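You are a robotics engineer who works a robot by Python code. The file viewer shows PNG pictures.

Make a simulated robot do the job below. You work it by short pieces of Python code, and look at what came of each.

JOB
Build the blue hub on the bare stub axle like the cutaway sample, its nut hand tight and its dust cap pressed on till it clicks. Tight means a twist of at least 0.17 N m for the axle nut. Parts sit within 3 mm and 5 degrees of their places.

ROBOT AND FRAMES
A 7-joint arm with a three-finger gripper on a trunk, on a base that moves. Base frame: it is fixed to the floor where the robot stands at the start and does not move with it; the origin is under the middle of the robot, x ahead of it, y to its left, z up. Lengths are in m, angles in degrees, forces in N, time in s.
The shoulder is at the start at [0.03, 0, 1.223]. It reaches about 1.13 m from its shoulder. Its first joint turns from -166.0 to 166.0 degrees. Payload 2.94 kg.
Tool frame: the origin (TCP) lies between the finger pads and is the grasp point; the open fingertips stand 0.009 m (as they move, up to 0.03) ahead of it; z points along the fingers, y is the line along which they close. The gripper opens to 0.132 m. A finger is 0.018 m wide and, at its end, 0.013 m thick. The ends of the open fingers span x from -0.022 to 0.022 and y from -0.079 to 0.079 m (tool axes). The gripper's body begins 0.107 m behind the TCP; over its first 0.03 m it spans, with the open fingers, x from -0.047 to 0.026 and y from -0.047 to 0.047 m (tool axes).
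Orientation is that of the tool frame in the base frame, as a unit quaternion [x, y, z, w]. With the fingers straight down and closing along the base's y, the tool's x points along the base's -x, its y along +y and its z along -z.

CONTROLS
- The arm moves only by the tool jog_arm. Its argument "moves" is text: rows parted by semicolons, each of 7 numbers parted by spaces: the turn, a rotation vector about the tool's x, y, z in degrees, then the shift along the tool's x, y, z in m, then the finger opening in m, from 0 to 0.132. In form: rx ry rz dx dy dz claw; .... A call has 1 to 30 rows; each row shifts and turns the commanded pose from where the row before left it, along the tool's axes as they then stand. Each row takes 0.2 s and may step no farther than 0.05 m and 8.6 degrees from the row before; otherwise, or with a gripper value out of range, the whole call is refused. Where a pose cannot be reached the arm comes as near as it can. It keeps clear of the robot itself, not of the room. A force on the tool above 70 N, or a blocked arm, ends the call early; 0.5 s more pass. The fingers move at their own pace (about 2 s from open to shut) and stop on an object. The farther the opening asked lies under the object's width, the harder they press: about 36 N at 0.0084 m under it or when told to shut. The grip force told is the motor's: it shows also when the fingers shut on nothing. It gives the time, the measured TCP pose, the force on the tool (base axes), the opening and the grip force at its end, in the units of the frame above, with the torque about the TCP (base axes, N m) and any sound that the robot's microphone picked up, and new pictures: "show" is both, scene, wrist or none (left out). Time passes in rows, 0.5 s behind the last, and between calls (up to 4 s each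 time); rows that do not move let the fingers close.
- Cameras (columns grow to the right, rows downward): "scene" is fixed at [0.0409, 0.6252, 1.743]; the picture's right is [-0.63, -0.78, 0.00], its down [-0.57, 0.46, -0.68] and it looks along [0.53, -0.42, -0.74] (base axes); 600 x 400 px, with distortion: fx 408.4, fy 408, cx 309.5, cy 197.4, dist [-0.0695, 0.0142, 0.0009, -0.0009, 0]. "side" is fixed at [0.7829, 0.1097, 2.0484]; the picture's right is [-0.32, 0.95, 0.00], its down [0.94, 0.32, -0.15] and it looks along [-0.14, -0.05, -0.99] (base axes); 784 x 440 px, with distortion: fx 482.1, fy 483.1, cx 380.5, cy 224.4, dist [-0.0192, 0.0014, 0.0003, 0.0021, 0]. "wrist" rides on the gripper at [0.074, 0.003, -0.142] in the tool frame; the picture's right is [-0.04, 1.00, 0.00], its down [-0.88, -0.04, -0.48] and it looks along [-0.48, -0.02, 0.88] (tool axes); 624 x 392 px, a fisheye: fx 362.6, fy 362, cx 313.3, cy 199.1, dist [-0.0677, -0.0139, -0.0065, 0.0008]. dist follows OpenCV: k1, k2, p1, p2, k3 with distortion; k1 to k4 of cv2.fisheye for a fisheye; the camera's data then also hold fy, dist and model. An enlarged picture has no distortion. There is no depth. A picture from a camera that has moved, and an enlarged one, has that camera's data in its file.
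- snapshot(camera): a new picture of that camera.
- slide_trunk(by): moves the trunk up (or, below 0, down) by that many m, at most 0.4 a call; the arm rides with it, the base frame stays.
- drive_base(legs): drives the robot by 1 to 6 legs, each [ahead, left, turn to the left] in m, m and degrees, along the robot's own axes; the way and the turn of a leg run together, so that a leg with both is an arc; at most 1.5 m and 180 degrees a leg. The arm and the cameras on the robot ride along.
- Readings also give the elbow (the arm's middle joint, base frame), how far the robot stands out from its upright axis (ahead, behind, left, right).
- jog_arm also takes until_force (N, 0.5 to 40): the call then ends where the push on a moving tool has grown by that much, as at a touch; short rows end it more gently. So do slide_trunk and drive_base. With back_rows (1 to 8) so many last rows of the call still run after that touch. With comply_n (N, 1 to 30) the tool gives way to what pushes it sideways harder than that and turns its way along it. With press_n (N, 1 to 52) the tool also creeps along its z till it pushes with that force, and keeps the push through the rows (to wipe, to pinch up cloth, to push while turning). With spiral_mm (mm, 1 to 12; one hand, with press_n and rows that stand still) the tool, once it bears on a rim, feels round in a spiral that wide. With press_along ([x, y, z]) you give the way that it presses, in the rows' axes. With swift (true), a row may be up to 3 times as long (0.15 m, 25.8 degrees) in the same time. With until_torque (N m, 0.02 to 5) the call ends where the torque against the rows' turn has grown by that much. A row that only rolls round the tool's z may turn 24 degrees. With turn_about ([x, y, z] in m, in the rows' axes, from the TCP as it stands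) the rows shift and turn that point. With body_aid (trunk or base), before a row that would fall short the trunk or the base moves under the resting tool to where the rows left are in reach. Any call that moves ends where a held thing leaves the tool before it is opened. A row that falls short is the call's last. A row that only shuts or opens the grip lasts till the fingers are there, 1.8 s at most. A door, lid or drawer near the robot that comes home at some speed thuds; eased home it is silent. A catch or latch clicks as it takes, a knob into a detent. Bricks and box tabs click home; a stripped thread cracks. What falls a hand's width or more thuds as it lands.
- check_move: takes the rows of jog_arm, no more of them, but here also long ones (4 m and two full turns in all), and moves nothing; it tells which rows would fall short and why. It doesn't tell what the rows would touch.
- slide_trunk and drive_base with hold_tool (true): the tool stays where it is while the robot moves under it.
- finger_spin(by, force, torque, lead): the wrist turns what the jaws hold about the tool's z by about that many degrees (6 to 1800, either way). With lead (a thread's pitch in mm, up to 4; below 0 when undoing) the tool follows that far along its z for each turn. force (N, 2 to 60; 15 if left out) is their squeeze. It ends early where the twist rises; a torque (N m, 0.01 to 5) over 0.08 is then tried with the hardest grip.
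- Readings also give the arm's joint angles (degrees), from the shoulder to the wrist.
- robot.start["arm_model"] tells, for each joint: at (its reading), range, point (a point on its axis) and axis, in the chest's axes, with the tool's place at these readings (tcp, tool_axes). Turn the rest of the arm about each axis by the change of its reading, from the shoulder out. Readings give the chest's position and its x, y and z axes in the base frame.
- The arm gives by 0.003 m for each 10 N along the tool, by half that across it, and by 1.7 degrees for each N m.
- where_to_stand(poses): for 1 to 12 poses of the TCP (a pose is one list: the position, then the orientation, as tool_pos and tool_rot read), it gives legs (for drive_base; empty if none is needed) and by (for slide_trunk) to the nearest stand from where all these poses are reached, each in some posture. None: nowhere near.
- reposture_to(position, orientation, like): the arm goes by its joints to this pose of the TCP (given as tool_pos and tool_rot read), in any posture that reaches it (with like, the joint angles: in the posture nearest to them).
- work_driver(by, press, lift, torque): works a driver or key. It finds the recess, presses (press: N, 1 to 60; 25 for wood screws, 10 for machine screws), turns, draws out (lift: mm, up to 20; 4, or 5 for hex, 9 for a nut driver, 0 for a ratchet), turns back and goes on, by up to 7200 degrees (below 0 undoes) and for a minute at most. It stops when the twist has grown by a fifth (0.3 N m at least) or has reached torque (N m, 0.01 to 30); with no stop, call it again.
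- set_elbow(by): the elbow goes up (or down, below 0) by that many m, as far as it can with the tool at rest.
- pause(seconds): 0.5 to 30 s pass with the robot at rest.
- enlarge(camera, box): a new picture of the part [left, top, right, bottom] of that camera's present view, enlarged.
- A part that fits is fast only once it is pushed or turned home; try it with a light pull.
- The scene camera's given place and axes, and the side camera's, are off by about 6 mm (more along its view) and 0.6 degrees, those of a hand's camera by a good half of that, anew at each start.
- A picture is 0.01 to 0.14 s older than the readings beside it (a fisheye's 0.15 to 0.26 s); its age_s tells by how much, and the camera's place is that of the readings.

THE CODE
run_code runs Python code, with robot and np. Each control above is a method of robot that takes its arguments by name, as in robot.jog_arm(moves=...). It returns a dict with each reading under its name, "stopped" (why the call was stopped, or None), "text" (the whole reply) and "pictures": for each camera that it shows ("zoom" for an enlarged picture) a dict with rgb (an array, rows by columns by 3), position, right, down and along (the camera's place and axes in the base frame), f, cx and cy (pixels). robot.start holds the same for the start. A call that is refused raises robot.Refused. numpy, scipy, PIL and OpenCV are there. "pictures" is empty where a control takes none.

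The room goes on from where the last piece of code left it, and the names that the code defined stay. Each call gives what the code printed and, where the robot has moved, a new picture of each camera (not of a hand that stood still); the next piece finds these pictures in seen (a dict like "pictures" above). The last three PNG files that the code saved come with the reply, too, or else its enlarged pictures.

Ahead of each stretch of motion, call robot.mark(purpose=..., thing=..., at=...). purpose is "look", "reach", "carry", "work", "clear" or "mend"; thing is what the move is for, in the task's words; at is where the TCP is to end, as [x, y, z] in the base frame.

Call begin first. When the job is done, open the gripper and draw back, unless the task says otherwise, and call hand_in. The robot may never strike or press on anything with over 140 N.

Request:
begin()

```text
The code runs in /workdir/runs/start0.
time_s: 0.0
tool_pos: [0.475, -0.1507, 1.2481]
tool_rot: [-0.001, 1.0, 0.0, -0.001]
wrist_force: [-0.3, -0.6, 0.3]
moment: [0.01, 0.0, -0.03]
gripper_width: 0.1318
grip_force: 0.1
joint angles: [18.8, -4.3, 17.2, 102.0, 0.0, 64.9, -18.8]
elbow: [0.1029, -0.0234, 1.6552]
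trunk travel left (down, up): [-0.286, 0.254]
robot x, y, heading: [0.0003, -0.0011, 0.1]
stands out: [0.533, 0.27, 0.272, 0.27]
chest position: [0.0041, -0.0007, 1.221]
chest axes: [[1.0, 0.0, -0.0031], [0.0, 1.0, -0.0001], [0.0031, 0.0001, 1.0]]
at 0 s; pictures: scene, wrist, side
```

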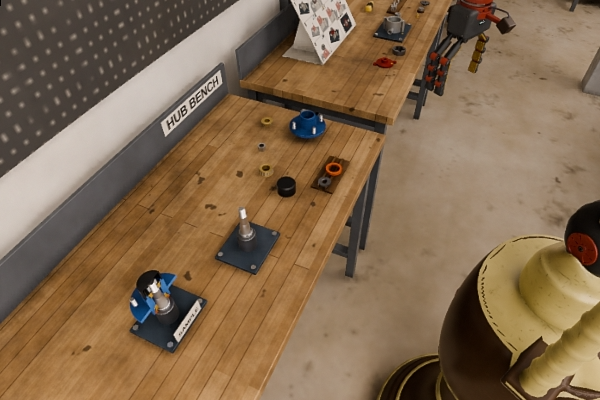

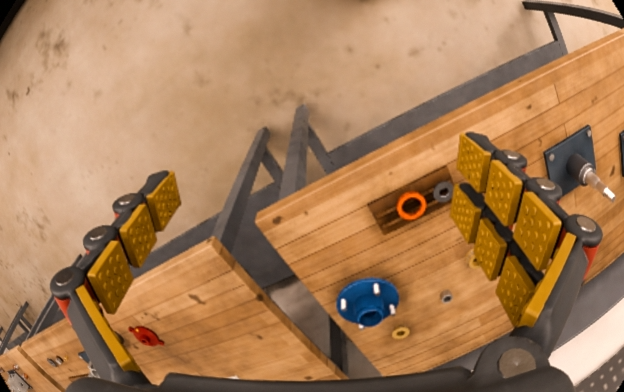

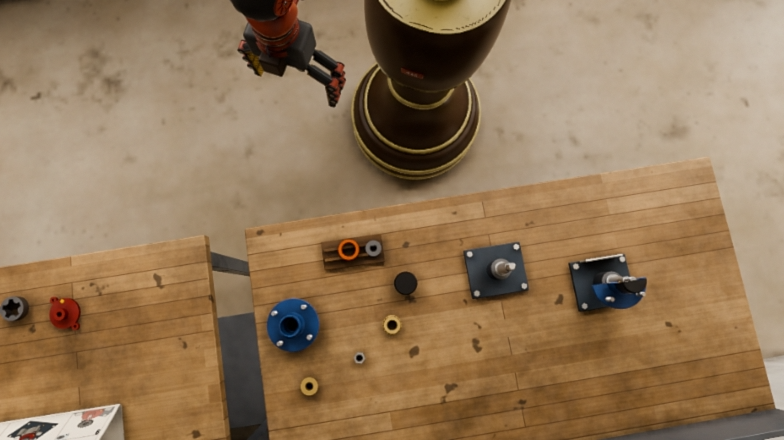

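```python
from PIL import Image
import cv2
def save(p,name):
    Image.fromarray(p['rgb'] if isinstance(p,dict) else p).save(name)
r=robot.enlarge(camera='scene',box=[115,255,215,355]); z1=r['pictures']['zoom']; save(z1,'a.png')
print({k:v for k,v in z1.items() if k!='rgb'}, z1['rgb'].shape)
r=robot.enlarge(camera='scene',box=[240,100,360,205]); z2=r['pictures']['zoom']; save(z2,'b.png')
r=robot.enlarge(camera='side',box=[255,225,435,405]); z3=r['pictures']['zoom']; save(z3,'c.png')
print(robot.start.keys())
print(robot.start['arm_model'])
```

```text
{'position': array([0.0409, 0.6252, 1.743 ]), 'right': array([-0.6265, -0.7794,  0.    ]), 'down': array([-0.5732,  0.4607, -0.6776]), 'along': array([ 0.5281, -0.4245, -0.7354]), 'f': 1560.6, 'cx': 861.4, 'cy': -221.3, 'age_s': 0.117} (396, 600, 3)
dict_keys(['stopped', 'text', 'time_s', 'tool_pos', 'tool_rot', 'wrist_force', 'moment', 'gripper_width', 'grip_force', 'joint angles', 'elbow', 'trunk travel left (down, up)', 'robot x, y, heading', 'stands out', 'chest position', 'chest axes', 'pictures', 'arm_model'])
{'at': [18.82, -4.29, 17.23, 102.05, 0.04, 64.9, -18.84], 'range': [[-164.0, 164.0], [-84.0, 118.0], [-26.0, 95.0], [2.0, 147.0], [-164.0, 164.0], [-115.0, 115.0], [-172.0, 172.0]], 'point': [[0.0267, -0.0001, -0.1768], [0.0262, -0.0001, 0.0012], [0.0096, 0.0053, 0.2241], [0.0947, -0.0239, 0.433], [0.2247, -0.0682, 0.4152], [0.4659, -0.1503, 0.2974], [0.4663, -0.1503, 0.2274]], 'axis': [[0.0031, 0.0001, -1.0], [0.3226, 0.9465, 0.0011], [0.3226, 0.9465, 0.0011], [0.3226, 0.9465, 0.0011], [0.8593, -0.2924, -0.4197], [0.3229, 0.9464, 0.0017], [0.0052, 0.0, -1.0]], 'slides': [False, False, False, False, False, False, False], 'tcp': [0.4673, -0.1503, 0.0294], 'tool_axes': [[-1.0, -0.0001, -0.0052], [-0.0001, 1.0, 0.0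], [0.0052, 0.0, -1.0]]}
at 0 s; pictures: a.png, b.png, c.png
```

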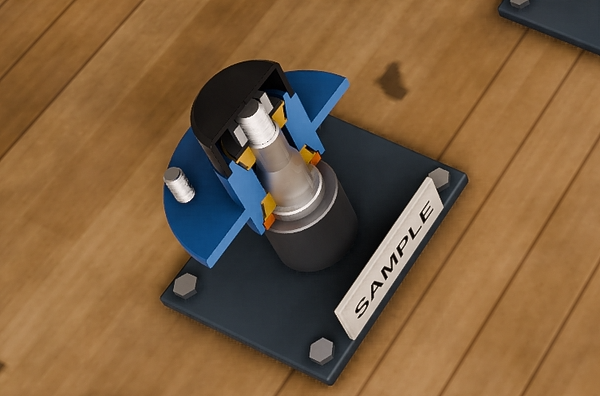

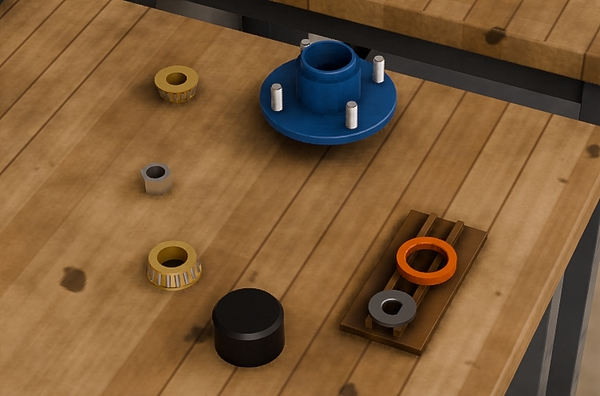

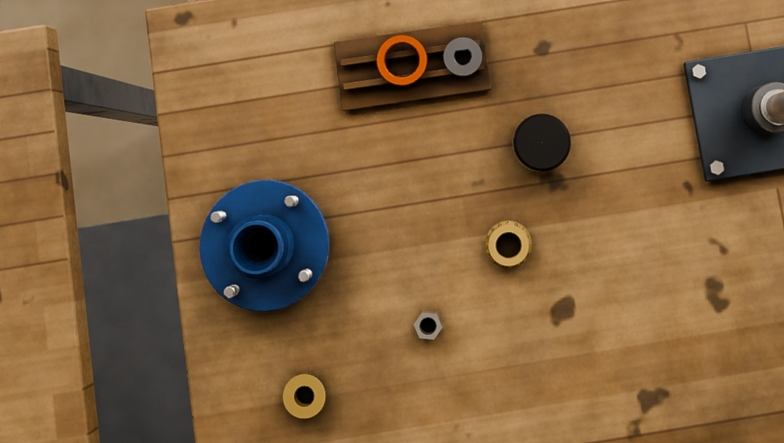

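```python
def zoom(cam,box,name=None,up=1):
    r=robot.enlarge(camera=cam,box=box); z=r['pictures']['zoom']
    if name:
        im=z['rgb']
        if up!=1: im=cv2.resize(im,None,fx=up,fy=up,interpolation=cv2.INTER_CUBIC)
        save(im,name)
    return z
zs=zoom('scene',[125,265,185,325],'a.png',2); print(zs['f'])
za=zoom('scene',[215,200,280,275],'b.png',2); print(za['f'])
zb=zoom('side',[460,235,535,305],'c.png',2); print(zb['f'])
```

```text
2609.1
2142.4
3057.3
at 0 s; pictures: a.png, b.png, c.png
```

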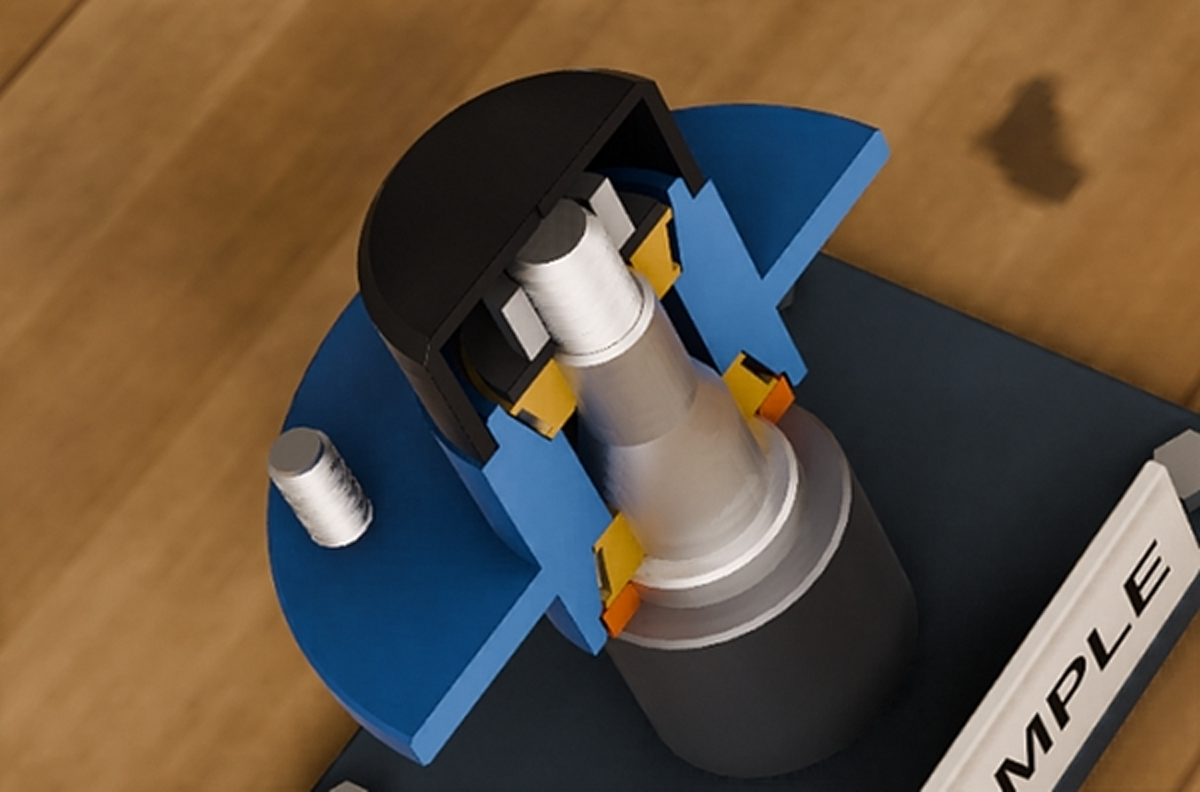

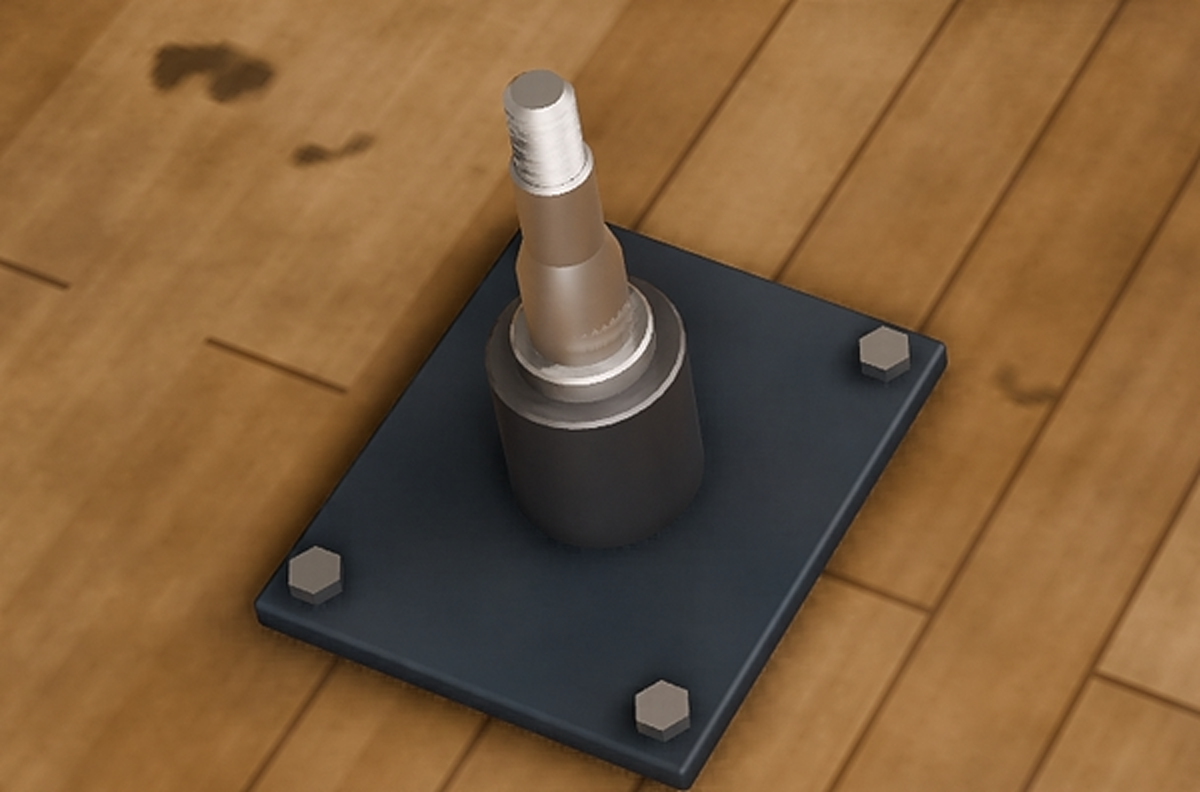

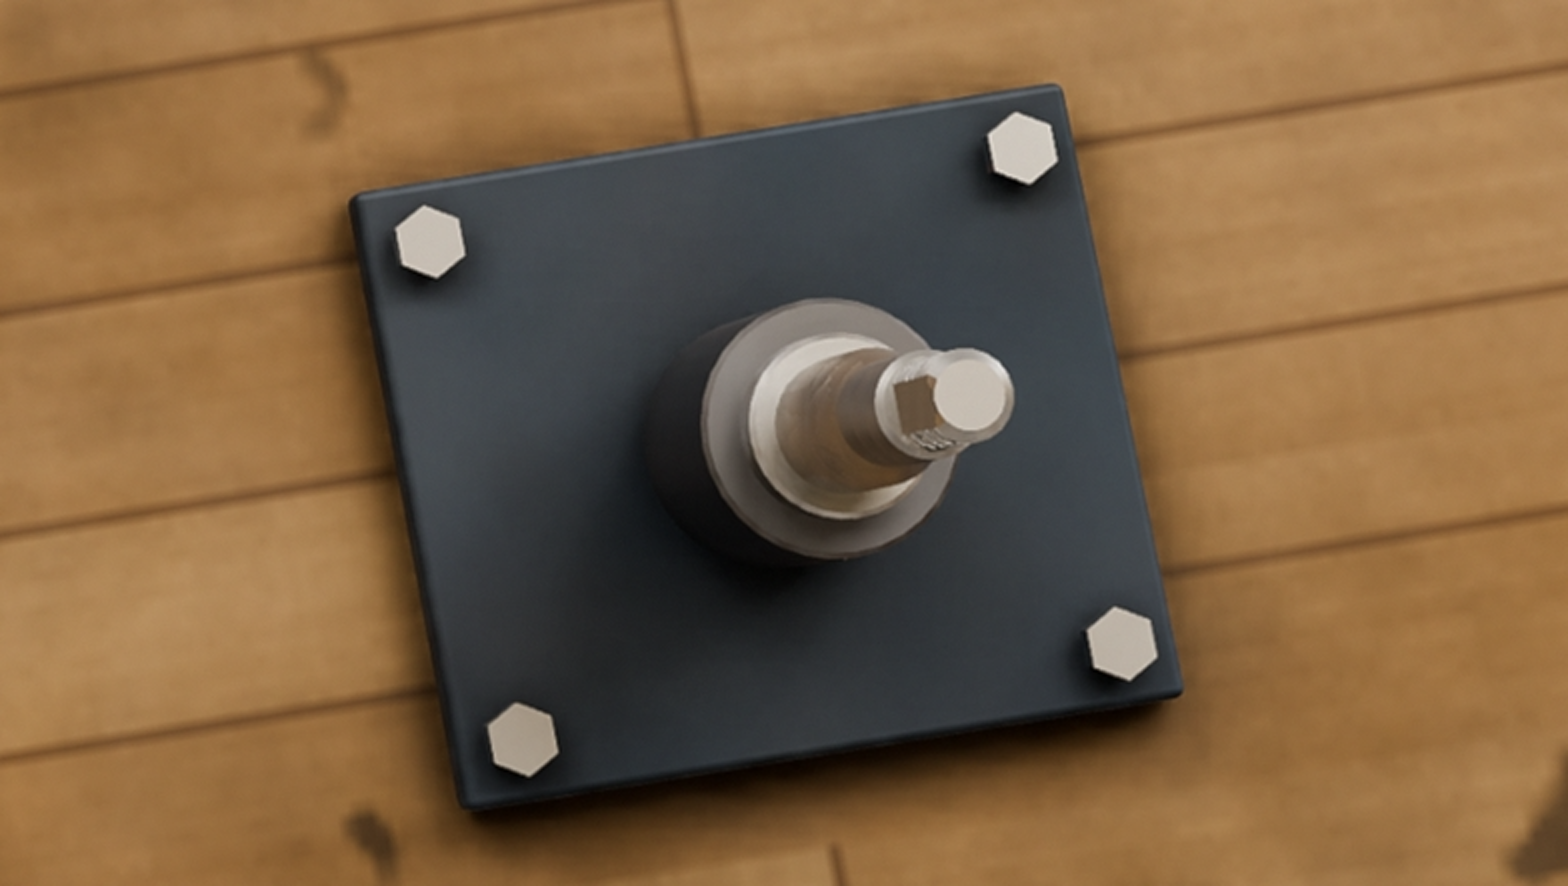

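```python
zc=zoom('side',[325,230,425,300],'a.png',2); print(zc['f'])
zd=zoom('scene',[305,150,360,200],'b.png',2); print(zd['f'])
ze=zoom('scene',[245,138,305,202],'c.png',2); print(ze['f'])
```

```text
3057.3
3220.9
2514.3
at 0 s; pictures: a.png, b.png, c.png
```

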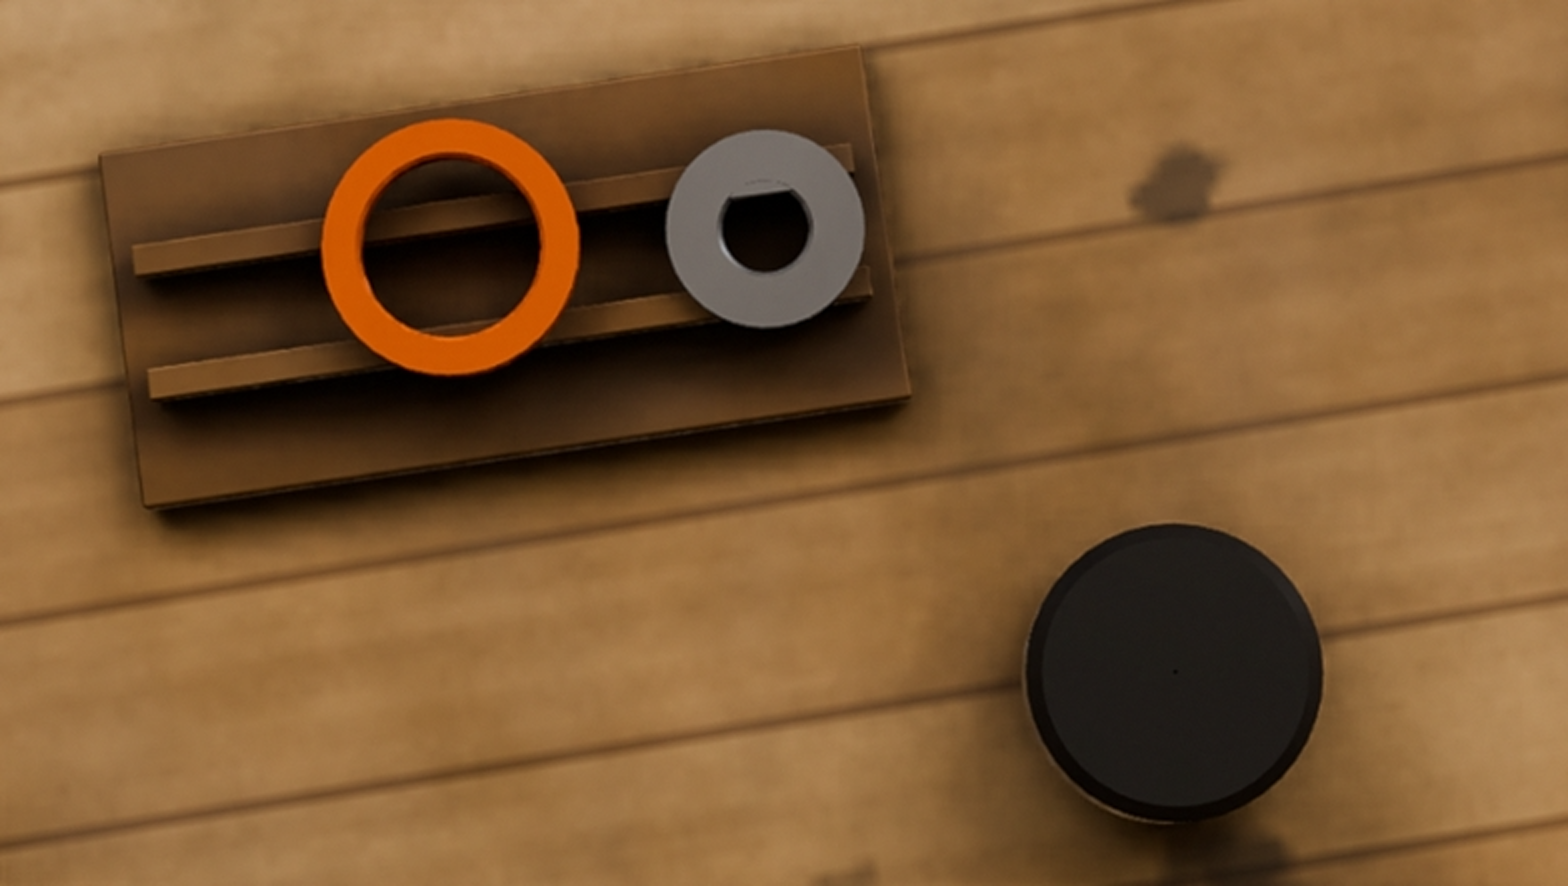

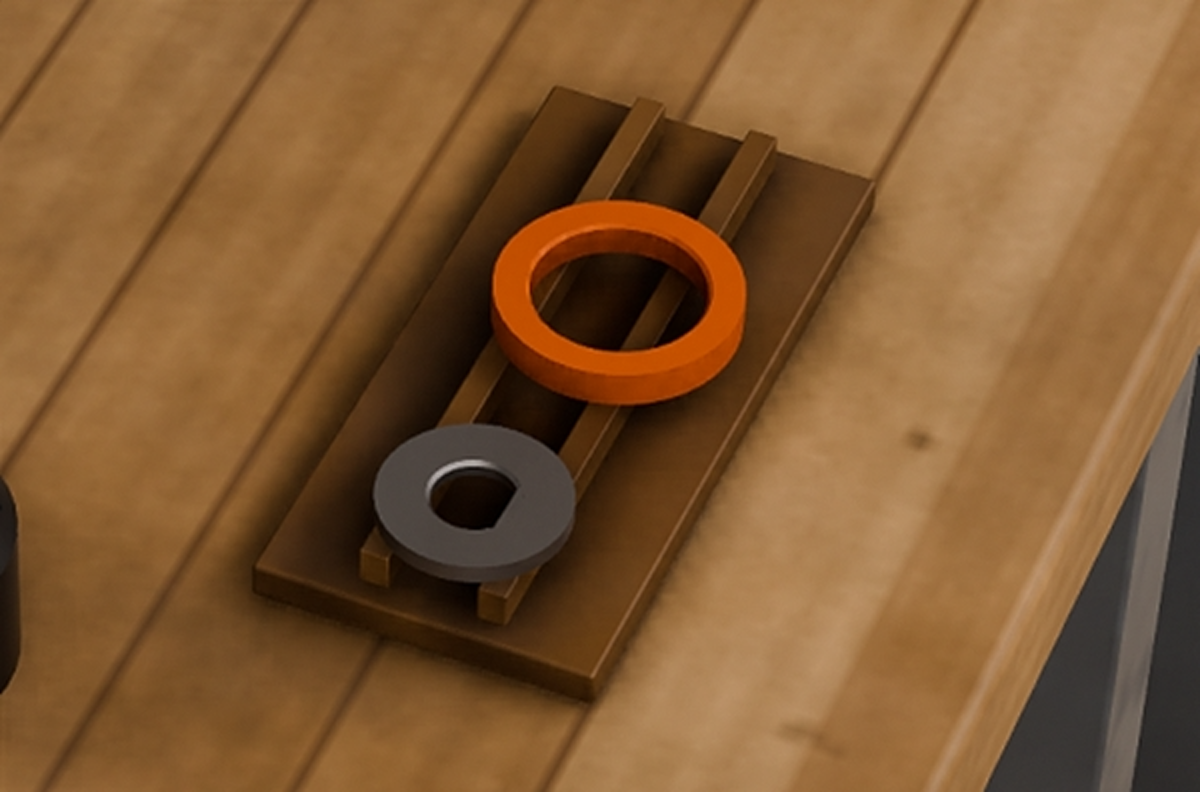

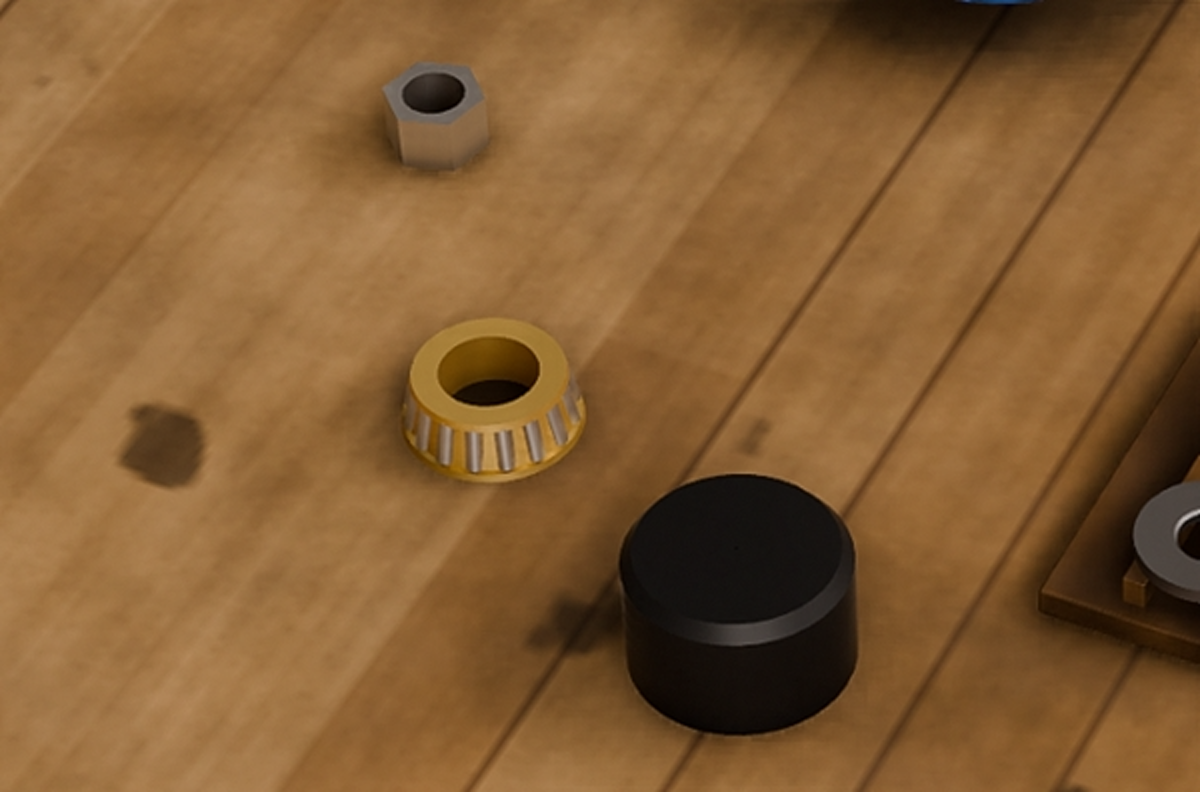

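```python
zf=zoom('scene',[252,100,332,150],'a.png',2); print(zf['f'])
zg=zoom('side',[260,292,380,402],'b.png',2); print(zg['f'])
zh=zoom('side',[565,245,655,320],'c.png',2); print(zh['f'])
```

```text
3045.5
1933.0
2840.8
at 0 s; pictures: a.png, b.png, c.png
```

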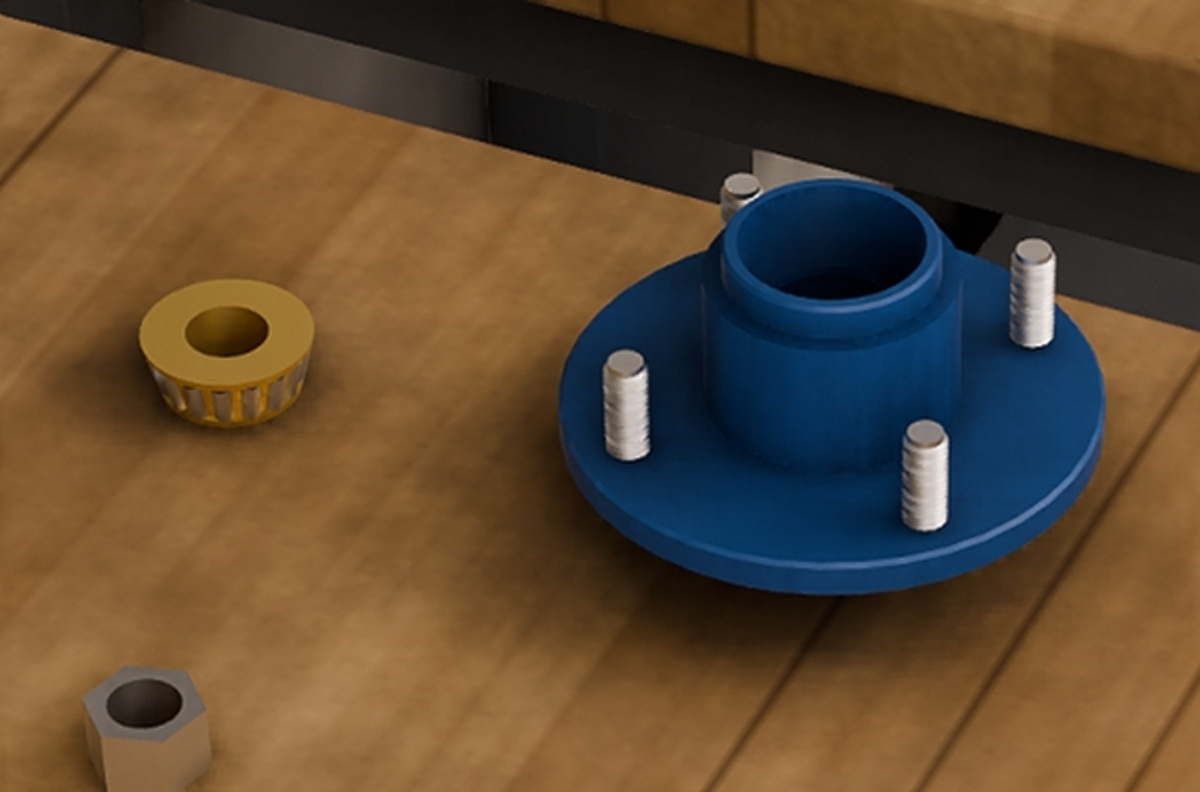

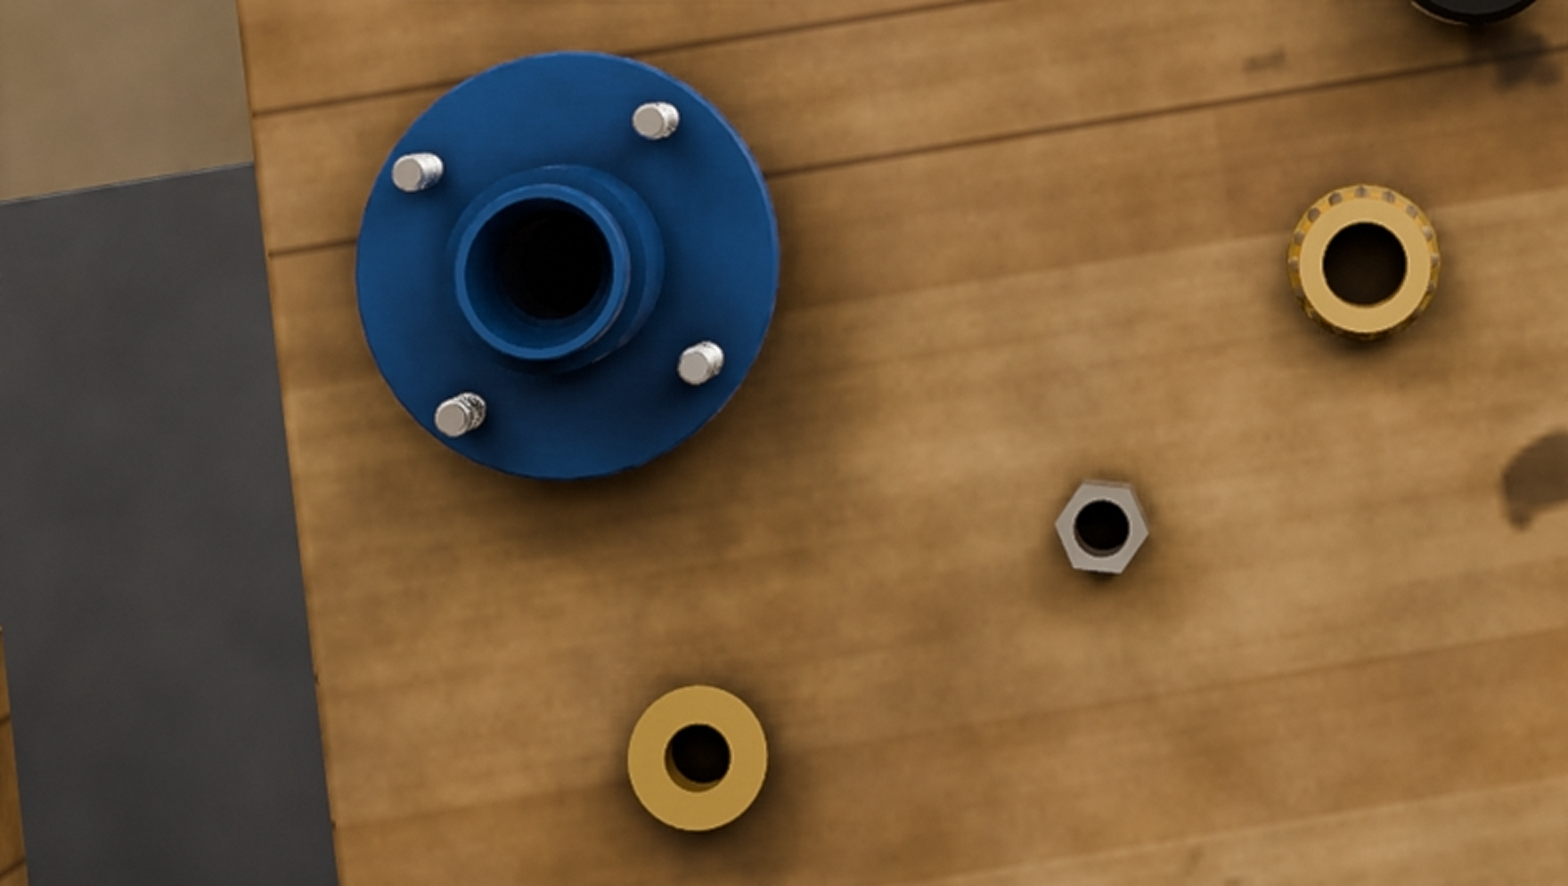

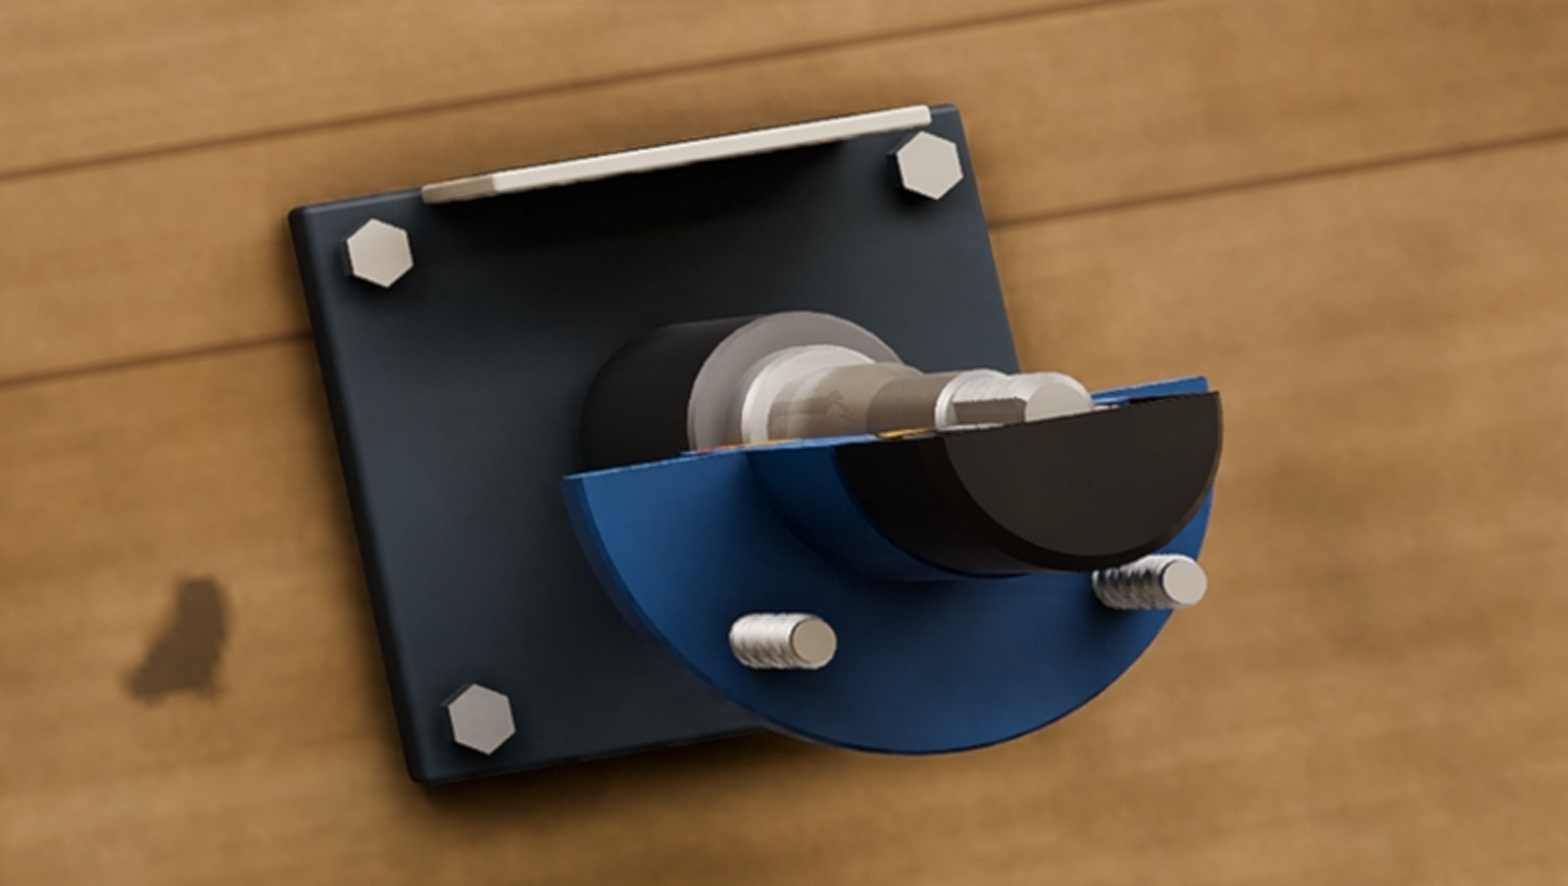

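```python
w1=zoom('wrist',[360,160,470,240],'a.png',2); print({k:v for k,v in w1.items() if k!='rgb'})
w2=zoom('wrist',[330,265,470,350],'b.png',2); print({k:v for k,v in w2.items() if k!='rgb'})
w3=zoom('wrist',[530,115,624,210],'c.png',2); print({k:v for k,v in w3.items() if k!='rgb'})
for c in robot.start['pictures']:
    print(c,{k:v for k,v in robot.start['pictures'][c].items() if k!='rgb'})
print({k:v for k,v in zb.items() if k!='rgb'})
```

```text
{'position': array([ 0.4022, -0.1465,  1.392 ]), 'right': array([4.180e-02, 9.992e-01, 6.000e-04]), 'down': array([ 0.879 , -0.0371,  0.4754]), 'along': array([ 0.4749, -0.0194, -0.8798]), 'f': 1825.7, 'cx': -236.7, 'cy': 306.5, 'age_s': 0.184}
{'position': array([ 0.4022, -0.1465,  1.392 ]), 'right': array([4.180e-02, 9.992e-01, 6.000e-04]), 'down': array([ 0.879 , -0.0371,  0.4754]), 'along': array([ 0.4749, -0.0194, -0.8798]), 'f': 1343.0, 'cx': -63.2, 'cy': -143.3, 'age_s': 0.184}
{'position': array([ 0.4022, -0.1465,  1.392 ]), 'right': array([4.180e-02, 9.992e-01, 6.000e-04]), 'down': array([ 0.879 , -0.0371,  0.4754]), 'along': array([ 0.4749, -0.0194, -0.8798]), 'f': 909.9, 'cx': -642.9, 'cy': 462.4, 'age_s': 0.184}
scene {'position': array([0.0409, 0.6252, 1.743 ]), 'right': array([-0.6265, -0.7794,  0.    ]), 'down': array([-0.5732,  0.4607, -0.6776]), 'along': array([ 0.5281, -0.4245, -0.7354]), 'f': 408.4, 'cx': 309.5, 'cy': 197.4, 'fy': 408.0, 'dist': array([-0.0695,  0.0142,  0.0009, -0.0009,  0.    ]), 'model': 'radial', 'age_s': 0.117}
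wrist {'position': array([ 0.4022, -0.1465,  1.392 ]), 'right': array([4.180e-02, 9.992e-01, 6.000e-04]), 'down': array([ 0.879 , -0.0371,  0.4754]), 'along': array([ 0.4749, -0.0194, -0.8798]), 'f': 362.6, 'cx': 313.3, 'cy': 199.1, 'fy': 362.0, 'dist': array([-0.0677, -0.0139, -0.0065,  0.0008]), 'model': 'fisheye', 'age_s': 0.184}
side {'position': array([0.7829, 0.1097, 2.0484]), 'right': array([-0.3221,  0.9467,  0.    ]), 'down': array([ 0.9365,  0.3186, -0.1468]), 'along': array([-0.139 , -0.0473, -0.9892]), 'f': 482.1, 'cx': 380.5, 'cy': 224.4, 'fy': 483.1, 'dist': array([-0.0192,  0.0014,  0.0003,  0.0021,  0.    ]), 'model': 'radial', 'age_s': 0.093}
{'position': array([0.7829, 0.1097, 2.0484]), 'right': array([-0.3221,  0.9467,  0.    ]), 'down': array([ 0.9365,  0.3186, -0.1468]), 'along': array([-0.139 , -0.0473, -0.9892]), 'f': 3057.3, 'cx': -350.2, 'cy': -67.1, 'age_s': 0.093}
at 0 s; pictures: a.png, b.png, c.png
```

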